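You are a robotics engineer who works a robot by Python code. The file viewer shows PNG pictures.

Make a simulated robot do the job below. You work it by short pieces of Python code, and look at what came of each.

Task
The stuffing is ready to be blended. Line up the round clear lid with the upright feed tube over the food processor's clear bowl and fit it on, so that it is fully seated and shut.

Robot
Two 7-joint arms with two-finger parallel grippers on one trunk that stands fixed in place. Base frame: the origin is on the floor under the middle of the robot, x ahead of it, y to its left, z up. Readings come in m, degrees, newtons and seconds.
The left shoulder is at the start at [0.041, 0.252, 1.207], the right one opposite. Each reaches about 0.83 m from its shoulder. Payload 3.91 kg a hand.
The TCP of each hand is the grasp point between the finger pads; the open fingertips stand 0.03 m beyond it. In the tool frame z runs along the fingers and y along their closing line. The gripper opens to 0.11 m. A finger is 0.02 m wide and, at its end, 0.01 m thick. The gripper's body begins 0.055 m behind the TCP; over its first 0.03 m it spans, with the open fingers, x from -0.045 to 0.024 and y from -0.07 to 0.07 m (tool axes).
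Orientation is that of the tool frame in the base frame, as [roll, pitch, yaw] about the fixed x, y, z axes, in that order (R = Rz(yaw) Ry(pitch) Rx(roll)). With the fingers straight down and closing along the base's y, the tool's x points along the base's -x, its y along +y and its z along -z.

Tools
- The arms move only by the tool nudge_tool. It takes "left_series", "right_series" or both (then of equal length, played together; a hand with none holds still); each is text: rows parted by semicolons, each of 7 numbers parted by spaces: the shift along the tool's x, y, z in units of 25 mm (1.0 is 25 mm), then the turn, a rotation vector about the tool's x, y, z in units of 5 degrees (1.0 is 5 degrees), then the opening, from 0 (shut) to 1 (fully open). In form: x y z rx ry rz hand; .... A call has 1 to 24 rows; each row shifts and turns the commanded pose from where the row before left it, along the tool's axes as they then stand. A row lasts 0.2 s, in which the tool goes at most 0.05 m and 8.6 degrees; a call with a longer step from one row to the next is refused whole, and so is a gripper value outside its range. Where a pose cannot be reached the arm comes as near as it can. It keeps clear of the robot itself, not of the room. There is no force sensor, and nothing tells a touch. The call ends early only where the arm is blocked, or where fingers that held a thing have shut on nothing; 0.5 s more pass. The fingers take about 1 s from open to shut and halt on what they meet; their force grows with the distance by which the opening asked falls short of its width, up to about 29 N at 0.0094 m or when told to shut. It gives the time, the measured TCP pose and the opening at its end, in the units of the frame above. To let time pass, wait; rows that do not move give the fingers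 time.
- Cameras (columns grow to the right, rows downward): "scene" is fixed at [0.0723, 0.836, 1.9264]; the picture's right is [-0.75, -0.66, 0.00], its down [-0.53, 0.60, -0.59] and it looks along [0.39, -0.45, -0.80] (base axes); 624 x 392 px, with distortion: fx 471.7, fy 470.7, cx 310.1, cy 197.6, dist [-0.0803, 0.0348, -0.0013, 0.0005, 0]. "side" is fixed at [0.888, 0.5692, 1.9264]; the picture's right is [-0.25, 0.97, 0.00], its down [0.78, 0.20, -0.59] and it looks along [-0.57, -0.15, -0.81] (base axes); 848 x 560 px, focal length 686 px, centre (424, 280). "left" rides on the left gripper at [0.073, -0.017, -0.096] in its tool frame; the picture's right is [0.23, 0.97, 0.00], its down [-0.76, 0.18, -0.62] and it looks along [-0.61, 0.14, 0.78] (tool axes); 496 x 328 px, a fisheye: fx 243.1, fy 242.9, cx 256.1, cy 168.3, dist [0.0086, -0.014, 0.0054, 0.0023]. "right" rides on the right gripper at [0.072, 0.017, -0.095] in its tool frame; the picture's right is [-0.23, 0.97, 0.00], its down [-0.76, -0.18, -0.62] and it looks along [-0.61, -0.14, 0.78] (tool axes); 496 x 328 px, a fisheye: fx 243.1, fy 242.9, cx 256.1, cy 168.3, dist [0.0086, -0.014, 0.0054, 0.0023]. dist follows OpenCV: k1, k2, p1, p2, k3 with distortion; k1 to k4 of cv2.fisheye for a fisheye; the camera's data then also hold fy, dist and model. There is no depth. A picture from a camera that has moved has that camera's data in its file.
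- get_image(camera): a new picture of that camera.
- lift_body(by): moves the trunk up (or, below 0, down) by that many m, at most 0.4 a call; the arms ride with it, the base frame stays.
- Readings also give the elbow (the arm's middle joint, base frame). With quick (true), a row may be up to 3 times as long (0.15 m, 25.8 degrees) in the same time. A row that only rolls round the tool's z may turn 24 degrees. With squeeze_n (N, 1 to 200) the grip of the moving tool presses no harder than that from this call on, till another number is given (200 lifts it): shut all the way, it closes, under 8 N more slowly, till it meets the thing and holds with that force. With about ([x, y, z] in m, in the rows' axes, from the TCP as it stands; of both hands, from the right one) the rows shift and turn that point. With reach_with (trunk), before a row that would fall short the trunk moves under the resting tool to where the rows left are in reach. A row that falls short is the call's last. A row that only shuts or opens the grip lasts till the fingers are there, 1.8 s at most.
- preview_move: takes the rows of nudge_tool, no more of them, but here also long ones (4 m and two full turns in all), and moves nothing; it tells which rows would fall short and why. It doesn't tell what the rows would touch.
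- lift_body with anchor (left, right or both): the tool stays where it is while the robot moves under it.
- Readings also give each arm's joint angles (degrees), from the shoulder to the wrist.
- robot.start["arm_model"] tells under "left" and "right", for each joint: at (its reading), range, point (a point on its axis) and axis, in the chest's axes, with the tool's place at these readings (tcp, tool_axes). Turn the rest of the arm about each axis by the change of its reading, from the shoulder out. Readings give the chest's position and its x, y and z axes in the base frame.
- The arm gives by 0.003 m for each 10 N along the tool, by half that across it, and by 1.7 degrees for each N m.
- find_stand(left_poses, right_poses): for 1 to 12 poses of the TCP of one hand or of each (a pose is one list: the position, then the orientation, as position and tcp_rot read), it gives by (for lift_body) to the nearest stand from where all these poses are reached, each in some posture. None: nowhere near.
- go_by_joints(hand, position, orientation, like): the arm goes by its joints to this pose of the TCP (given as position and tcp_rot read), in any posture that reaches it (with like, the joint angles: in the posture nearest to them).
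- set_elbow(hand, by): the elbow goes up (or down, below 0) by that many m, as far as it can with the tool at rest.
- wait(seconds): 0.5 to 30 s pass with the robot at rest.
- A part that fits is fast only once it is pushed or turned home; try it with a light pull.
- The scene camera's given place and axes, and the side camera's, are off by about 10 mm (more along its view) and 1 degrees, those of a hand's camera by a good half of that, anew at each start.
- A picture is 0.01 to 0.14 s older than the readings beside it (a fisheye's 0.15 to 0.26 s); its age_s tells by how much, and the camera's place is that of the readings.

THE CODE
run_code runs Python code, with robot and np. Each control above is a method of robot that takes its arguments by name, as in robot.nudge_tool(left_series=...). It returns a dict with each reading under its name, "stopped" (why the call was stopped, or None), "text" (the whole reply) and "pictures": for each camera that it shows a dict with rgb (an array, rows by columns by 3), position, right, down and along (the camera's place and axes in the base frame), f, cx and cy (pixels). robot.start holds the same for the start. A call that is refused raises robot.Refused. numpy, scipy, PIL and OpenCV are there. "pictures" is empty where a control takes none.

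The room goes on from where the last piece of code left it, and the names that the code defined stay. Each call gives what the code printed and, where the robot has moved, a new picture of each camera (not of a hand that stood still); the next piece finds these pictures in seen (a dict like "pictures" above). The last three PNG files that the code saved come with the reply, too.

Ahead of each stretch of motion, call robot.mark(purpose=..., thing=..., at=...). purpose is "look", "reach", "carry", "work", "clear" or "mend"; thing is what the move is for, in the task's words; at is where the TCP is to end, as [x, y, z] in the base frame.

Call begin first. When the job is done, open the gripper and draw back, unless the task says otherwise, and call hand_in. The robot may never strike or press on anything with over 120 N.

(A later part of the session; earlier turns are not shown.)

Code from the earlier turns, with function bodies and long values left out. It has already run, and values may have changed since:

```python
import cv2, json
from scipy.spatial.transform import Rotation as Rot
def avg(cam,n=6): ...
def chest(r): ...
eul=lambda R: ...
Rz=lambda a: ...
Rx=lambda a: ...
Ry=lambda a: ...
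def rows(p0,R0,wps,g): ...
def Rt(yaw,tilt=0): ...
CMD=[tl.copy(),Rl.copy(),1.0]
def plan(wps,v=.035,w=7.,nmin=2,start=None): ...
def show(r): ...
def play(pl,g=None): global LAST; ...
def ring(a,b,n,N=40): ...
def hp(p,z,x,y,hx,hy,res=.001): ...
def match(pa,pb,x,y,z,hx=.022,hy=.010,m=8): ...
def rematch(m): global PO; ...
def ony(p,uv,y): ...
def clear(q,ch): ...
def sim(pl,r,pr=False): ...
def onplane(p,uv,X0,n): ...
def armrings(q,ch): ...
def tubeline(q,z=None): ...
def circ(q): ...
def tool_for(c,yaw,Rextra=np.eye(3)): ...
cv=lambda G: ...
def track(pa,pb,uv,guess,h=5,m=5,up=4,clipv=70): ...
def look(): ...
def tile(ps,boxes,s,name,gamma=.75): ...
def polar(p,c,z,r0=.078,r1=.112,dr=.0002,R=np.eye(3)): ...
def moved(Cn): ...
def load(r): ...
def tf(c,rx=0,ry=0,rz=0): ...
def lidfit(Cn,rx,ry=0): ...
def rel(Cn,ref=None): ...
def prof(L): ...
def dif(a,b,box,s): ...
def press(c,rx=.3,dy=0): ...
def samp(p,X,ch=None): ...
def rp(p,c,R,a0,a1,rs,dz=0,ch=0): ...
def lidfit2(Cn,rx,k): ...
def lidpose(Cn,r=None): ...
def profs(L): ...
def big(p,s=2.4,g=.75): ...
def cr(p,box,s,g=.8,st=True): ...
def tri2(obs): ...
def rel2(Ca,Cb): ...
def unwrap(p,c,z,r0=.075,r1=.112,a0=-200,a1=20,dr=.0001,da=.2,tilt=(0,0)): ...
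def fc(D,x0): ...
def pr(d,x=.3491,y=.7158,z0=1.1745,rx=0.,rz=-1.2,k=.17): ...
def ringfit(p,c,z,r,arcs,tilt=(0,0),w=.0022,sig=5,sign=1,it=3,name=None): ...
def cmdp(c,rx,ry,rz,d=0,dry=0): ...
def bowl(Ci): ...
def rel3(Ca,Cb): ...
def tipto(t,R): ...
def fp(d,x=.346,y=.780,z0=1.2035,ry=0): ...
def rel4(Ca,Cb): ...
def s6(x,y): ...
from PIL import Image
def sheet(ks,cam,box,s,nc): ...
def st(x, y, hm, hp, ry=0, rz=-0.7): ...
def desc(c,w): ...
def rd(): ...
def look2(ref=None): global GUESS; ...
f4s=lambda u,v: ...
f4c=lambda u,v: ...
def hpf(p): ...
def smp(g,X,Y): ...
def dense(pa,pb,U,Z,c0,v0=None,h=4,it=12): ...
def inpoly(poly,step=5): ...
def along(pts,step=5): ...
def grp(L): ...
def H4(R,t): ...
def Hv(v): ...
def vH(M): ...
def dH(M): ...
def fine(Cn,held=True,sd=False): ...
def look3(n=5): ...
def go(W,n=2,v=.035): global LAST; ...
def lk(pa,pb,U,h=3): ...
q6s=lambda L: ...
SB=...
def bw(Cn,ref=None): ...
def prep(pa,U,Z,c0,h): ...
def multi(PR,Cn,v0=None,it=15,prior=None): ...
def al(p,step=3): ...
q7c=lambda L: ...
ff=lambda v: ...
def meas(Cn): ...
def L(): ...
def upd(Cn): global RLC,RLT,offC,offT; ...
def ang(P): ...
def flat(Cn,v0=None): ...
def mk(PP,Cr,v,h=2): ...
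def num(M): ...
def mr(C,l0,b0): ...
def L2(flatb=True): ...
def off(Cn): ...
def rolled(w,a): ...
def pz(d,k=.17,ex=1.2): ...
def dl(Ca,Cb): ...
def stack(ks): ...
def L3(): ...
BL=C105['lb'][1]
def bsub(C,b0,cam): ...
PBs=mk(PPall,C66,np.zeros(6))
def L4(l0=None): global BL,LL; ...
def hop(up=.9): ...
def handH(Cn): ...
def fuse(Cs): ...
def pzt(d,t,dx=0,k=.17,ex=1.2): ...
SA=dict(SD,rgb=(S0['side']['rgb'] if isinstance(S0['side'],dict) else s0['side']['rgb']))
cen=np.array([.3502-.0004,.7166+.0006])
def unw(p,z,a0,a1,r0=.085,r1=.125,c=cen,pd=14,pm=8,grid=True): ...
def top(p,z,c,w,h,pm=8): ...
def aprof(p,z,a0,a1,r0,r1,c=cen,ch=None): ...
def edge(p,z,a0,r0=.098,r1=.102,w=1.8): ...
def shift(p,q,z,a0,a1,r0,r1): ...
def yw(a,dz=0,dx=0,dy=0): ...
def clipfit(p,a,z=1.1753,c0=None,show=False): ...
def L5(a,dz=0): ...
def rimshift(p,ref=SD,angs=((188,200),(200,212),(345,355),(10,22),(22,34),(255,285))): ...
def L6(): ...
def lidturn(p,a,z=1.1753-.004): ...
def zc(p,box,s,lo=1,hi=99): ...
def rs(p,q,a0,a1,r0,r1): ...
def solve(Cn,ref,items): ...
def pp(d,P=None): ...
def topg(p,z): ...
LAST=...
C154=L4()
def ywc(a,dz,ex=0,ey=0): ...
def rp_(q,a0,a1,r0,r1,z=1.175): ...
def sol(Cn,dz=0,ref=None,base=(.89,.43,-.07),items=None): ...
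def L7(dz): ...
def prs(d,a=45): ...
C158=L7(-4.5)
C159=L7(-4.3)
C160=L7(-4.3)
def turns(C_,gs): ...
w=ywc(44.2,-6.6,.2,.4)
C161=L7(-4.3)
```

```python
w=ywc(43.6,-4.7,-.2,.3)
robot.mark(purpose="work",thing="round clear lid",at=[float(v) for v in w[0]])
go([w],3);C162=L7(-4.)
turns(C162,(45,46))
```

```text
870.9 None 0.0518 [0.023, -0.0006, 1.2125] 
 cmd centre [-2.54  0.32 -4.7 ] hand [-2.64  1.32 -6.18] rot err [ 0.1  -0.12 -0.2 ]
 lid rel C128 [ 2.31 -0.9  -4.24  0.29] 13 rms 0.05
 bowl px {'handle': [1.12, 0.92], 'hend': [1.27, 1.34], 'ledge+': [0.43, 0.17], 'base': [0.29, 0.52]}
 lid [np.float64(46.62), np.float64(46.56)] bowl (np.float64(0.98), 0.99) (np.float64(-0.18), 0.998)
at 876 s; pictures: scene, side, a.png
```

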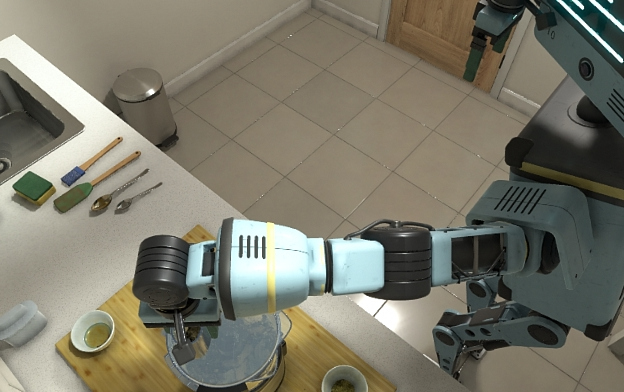

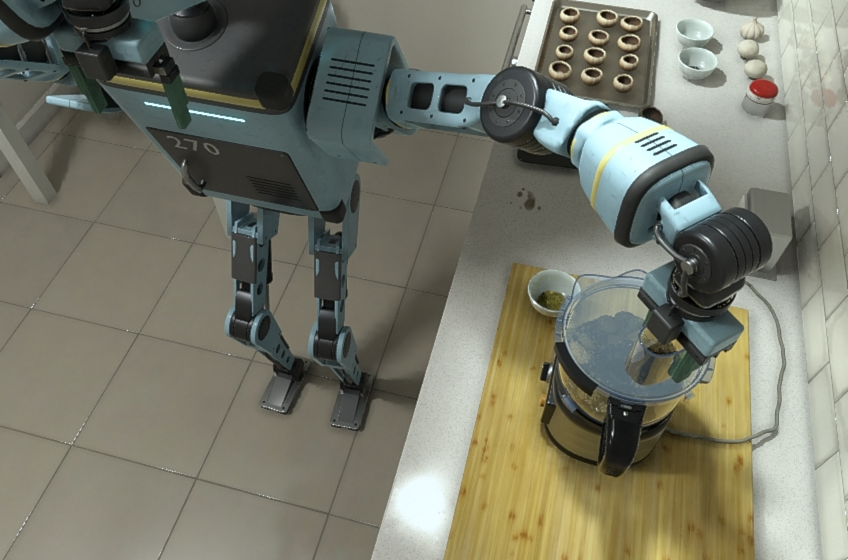

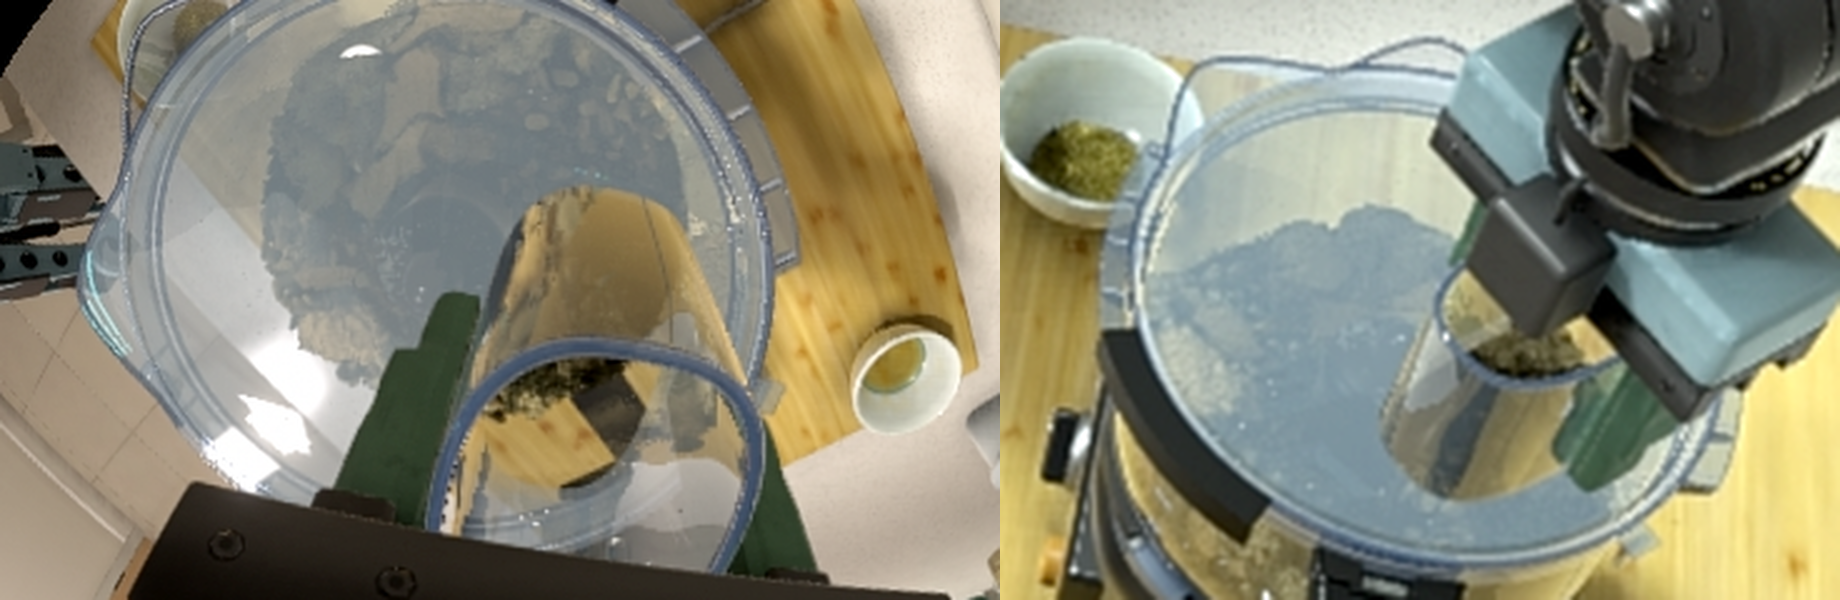

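```python
p0,R0=CMD[0].copy(),CMD[1].copy();u=np.array([np.cos(np.radians(43)),np.sin(np.radians(43)),0]);ax=np.cross([0,0,-1.],u)
def ln(a): return Rot.from_rotvec(np.radians(a)*ax).as_matrix()@R0
print((ln(6)@[0,0,1]).round(3))
pe=np.array([.28,.50,1.36])
path=plan([(p0-.008*u+[0,0,.045],ln(3.5)),(p0-.012*u+[0,0,.092],ln(6)),(p0-.06*u+[0,-.03,.125],ln(4)),(pe,Rz(-10)@R0)],v=.03)
pl=[(p0,R0)]+path;gs=[.8]+[1.]*len(path)
for p in pl:print(p[0].round(3),end=' ')
tx=robot.preview_move(left_series=rows(p0,R0,pl,gs))['text'];print(tx)
if 'every row is in reach' in tx:
    robot.mark(purpose="clear",thing="round clear lid",at=[float(v) for v in pe])
    r=robot.nudge_tool(left_series=rows(p0,R0,pl,gs));LAST=r;CMD[:]=[pe.copy(),pl[-1][1].copy(),1.]
    print(r['time'],r['stopped'],r['left_gripper_width'],r['left_position'],'short' in r['text'])
    C163=cv({c:dict(avg(c,6),cam=c) for c in('left','side','scene')});sol(C163,-4.3)
    print({n:lk(C154['side'],C163['side'],SB[n],2 if 'ledge' in n else 3).round(2).tolist() for n in('handle','hend','ledge+','base')})
    Image.fromarray(np.hstack([cr(C163['side'],(525,250,745,480),4),cr(C163['scene'],(140,277,310,392),8)[:920,:]])).save('a.png')
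```

```text
[ 0.063  0.081 -0.995]
[0.379 0.748 1.2  ] [0.378 0.746 1.21 ] [0.375 0.744 1.23 ] [0.372 0.742 1.261] [0.371 0.74  1.29 ] [0.362 0.726 1.306] [0.345 0.698 1.318] [0.332 0.67  1.327] [0.322 0.644 1.335] [0.312 0.617 1.342] [0.302 0.59  1.349] [0.294 0.561 1.354] [0.287 0.532 1.358] [0.282 0.511 1.36 ] [0.28 0.5  1.36] every row is in reach
880.0 None 0.1097 [0.2809, 0.5017, 1.36] False
 lid rel C128 [ 2.35 -0.96 -4.17  0.43] 12 rms 0.09
{'handle': [1.02, 0.91], 'hend': [1.35, 1.33], 'ledge+': [0.43, 0.16], 'base': [0.3, 0.43]}
at 880 s; pictures: scene, left, side
```

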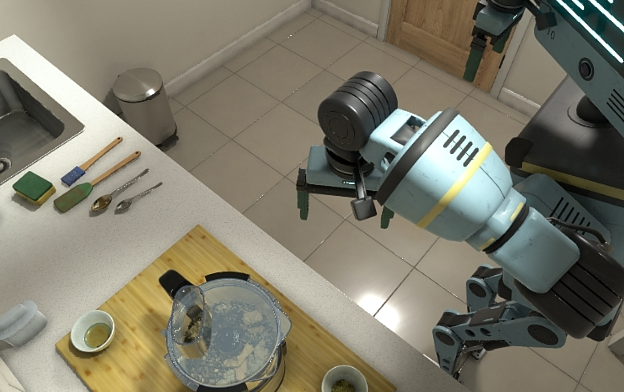

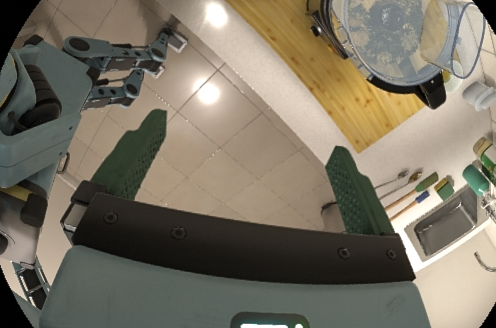

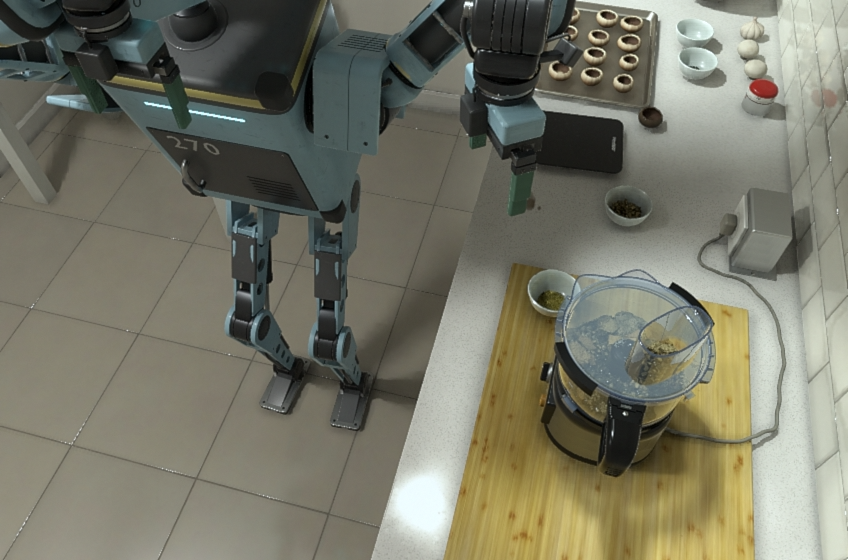

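```python
c2=cen+np.array([.00235,-.00096])
def edge2(p,z,a0,w=2.2):
    a,v=aprof(p,z,a0-w,a0+w,.099,.104,c=c2);d=abs(np.gradient(cv2.GaussianBlur(v[None],(0,0),15)[0]));return a[d.argmax()]
for z in(1.169,1.171,1.173):
    print(z,[(round(edge2(C163['side'],z,a),1),round(edge2(C163['scene'],z,a),1)) for a in(111.9,156.5,291.9,336.5)])
print('bowl',ff(multi(PBs,C163,BL,prior=[1,1,.0004,.01,.004,1])[0]))
d=np.abs(C163['side']['rgb'].astype(int)-SA['rgb'].astype(int)).max(2)
im=np.hstack([cr(C163['side'],(525,250,745,480),3),cv2.resize(cr(C163['scene'],(140,262,310,392),5),(900,690))])
Image.fromarray(im).save('fin1.png')
Image.fromarray(np.hstack([SA['rgb'][:,430:],C163['side']['rgb'][:,430:],np.dstack([np.clip(d*3,0,255).astype(np.uint8)]*3)[:,430:]])).save('fin2.png')
```

```text
1.169 [(np.float64(113.6), np.float64(112.3)), (np.float64(157.0), np.float64(157.3)), (np.float64(290.8), np.float64(291.6)), (np.float64(334.9), np.float64(334.9))]
1.171 [(np.float64(110.7), np.float64(112.7)), (np.float64(156.9), np.float64(157.2)), (np.float64(291.4), np.float64(291.2)), (np.float64(334.9), np.float64(334.9))]
1.173 [(np.float64(110.4), np.float64(113.0)), (np.float64(156.8), np.float64(157.2)), (np.float64(292.1), np.float64(290.9)), (np.float64(335.1), np.float64(334.9))]
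bowl [ 1.87 -0.71  0.45  0.08  0.03  0.22]
at 880 s; pictures: fin1.png, fin2.png
```

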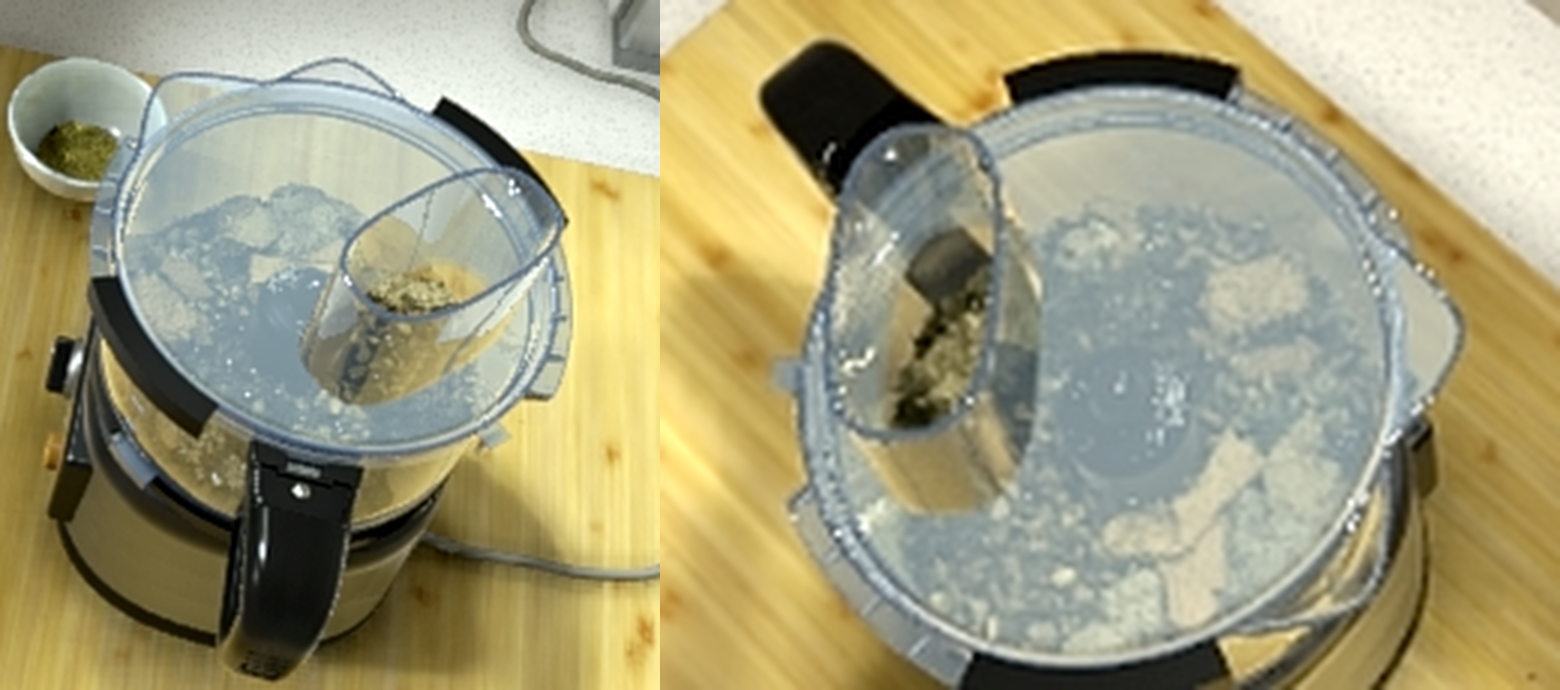

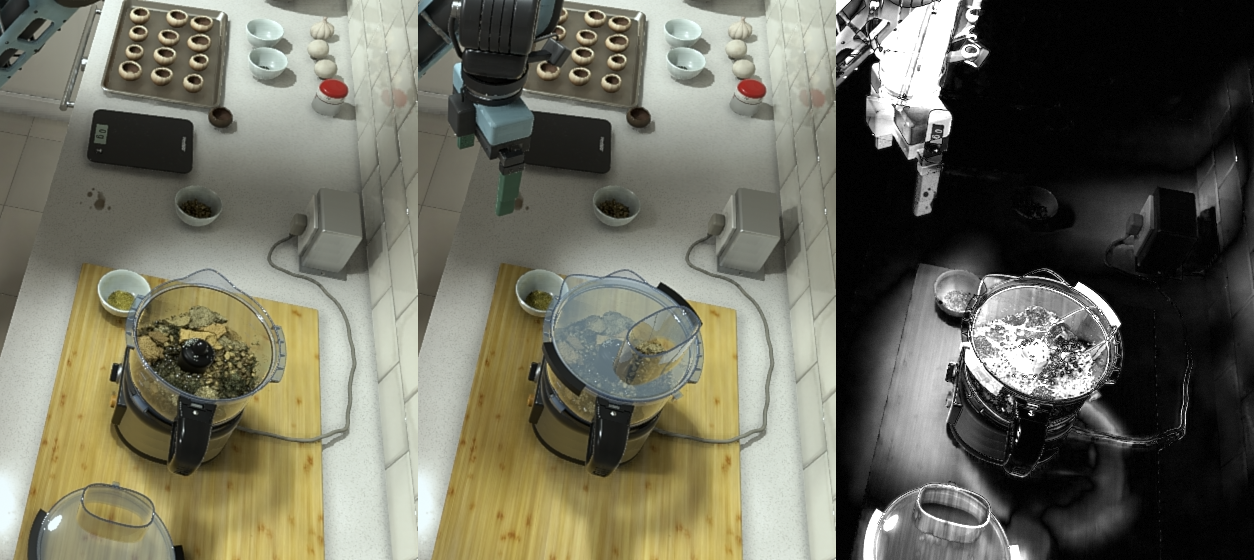

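Request:
hand_in()

```text
Handed in.
```

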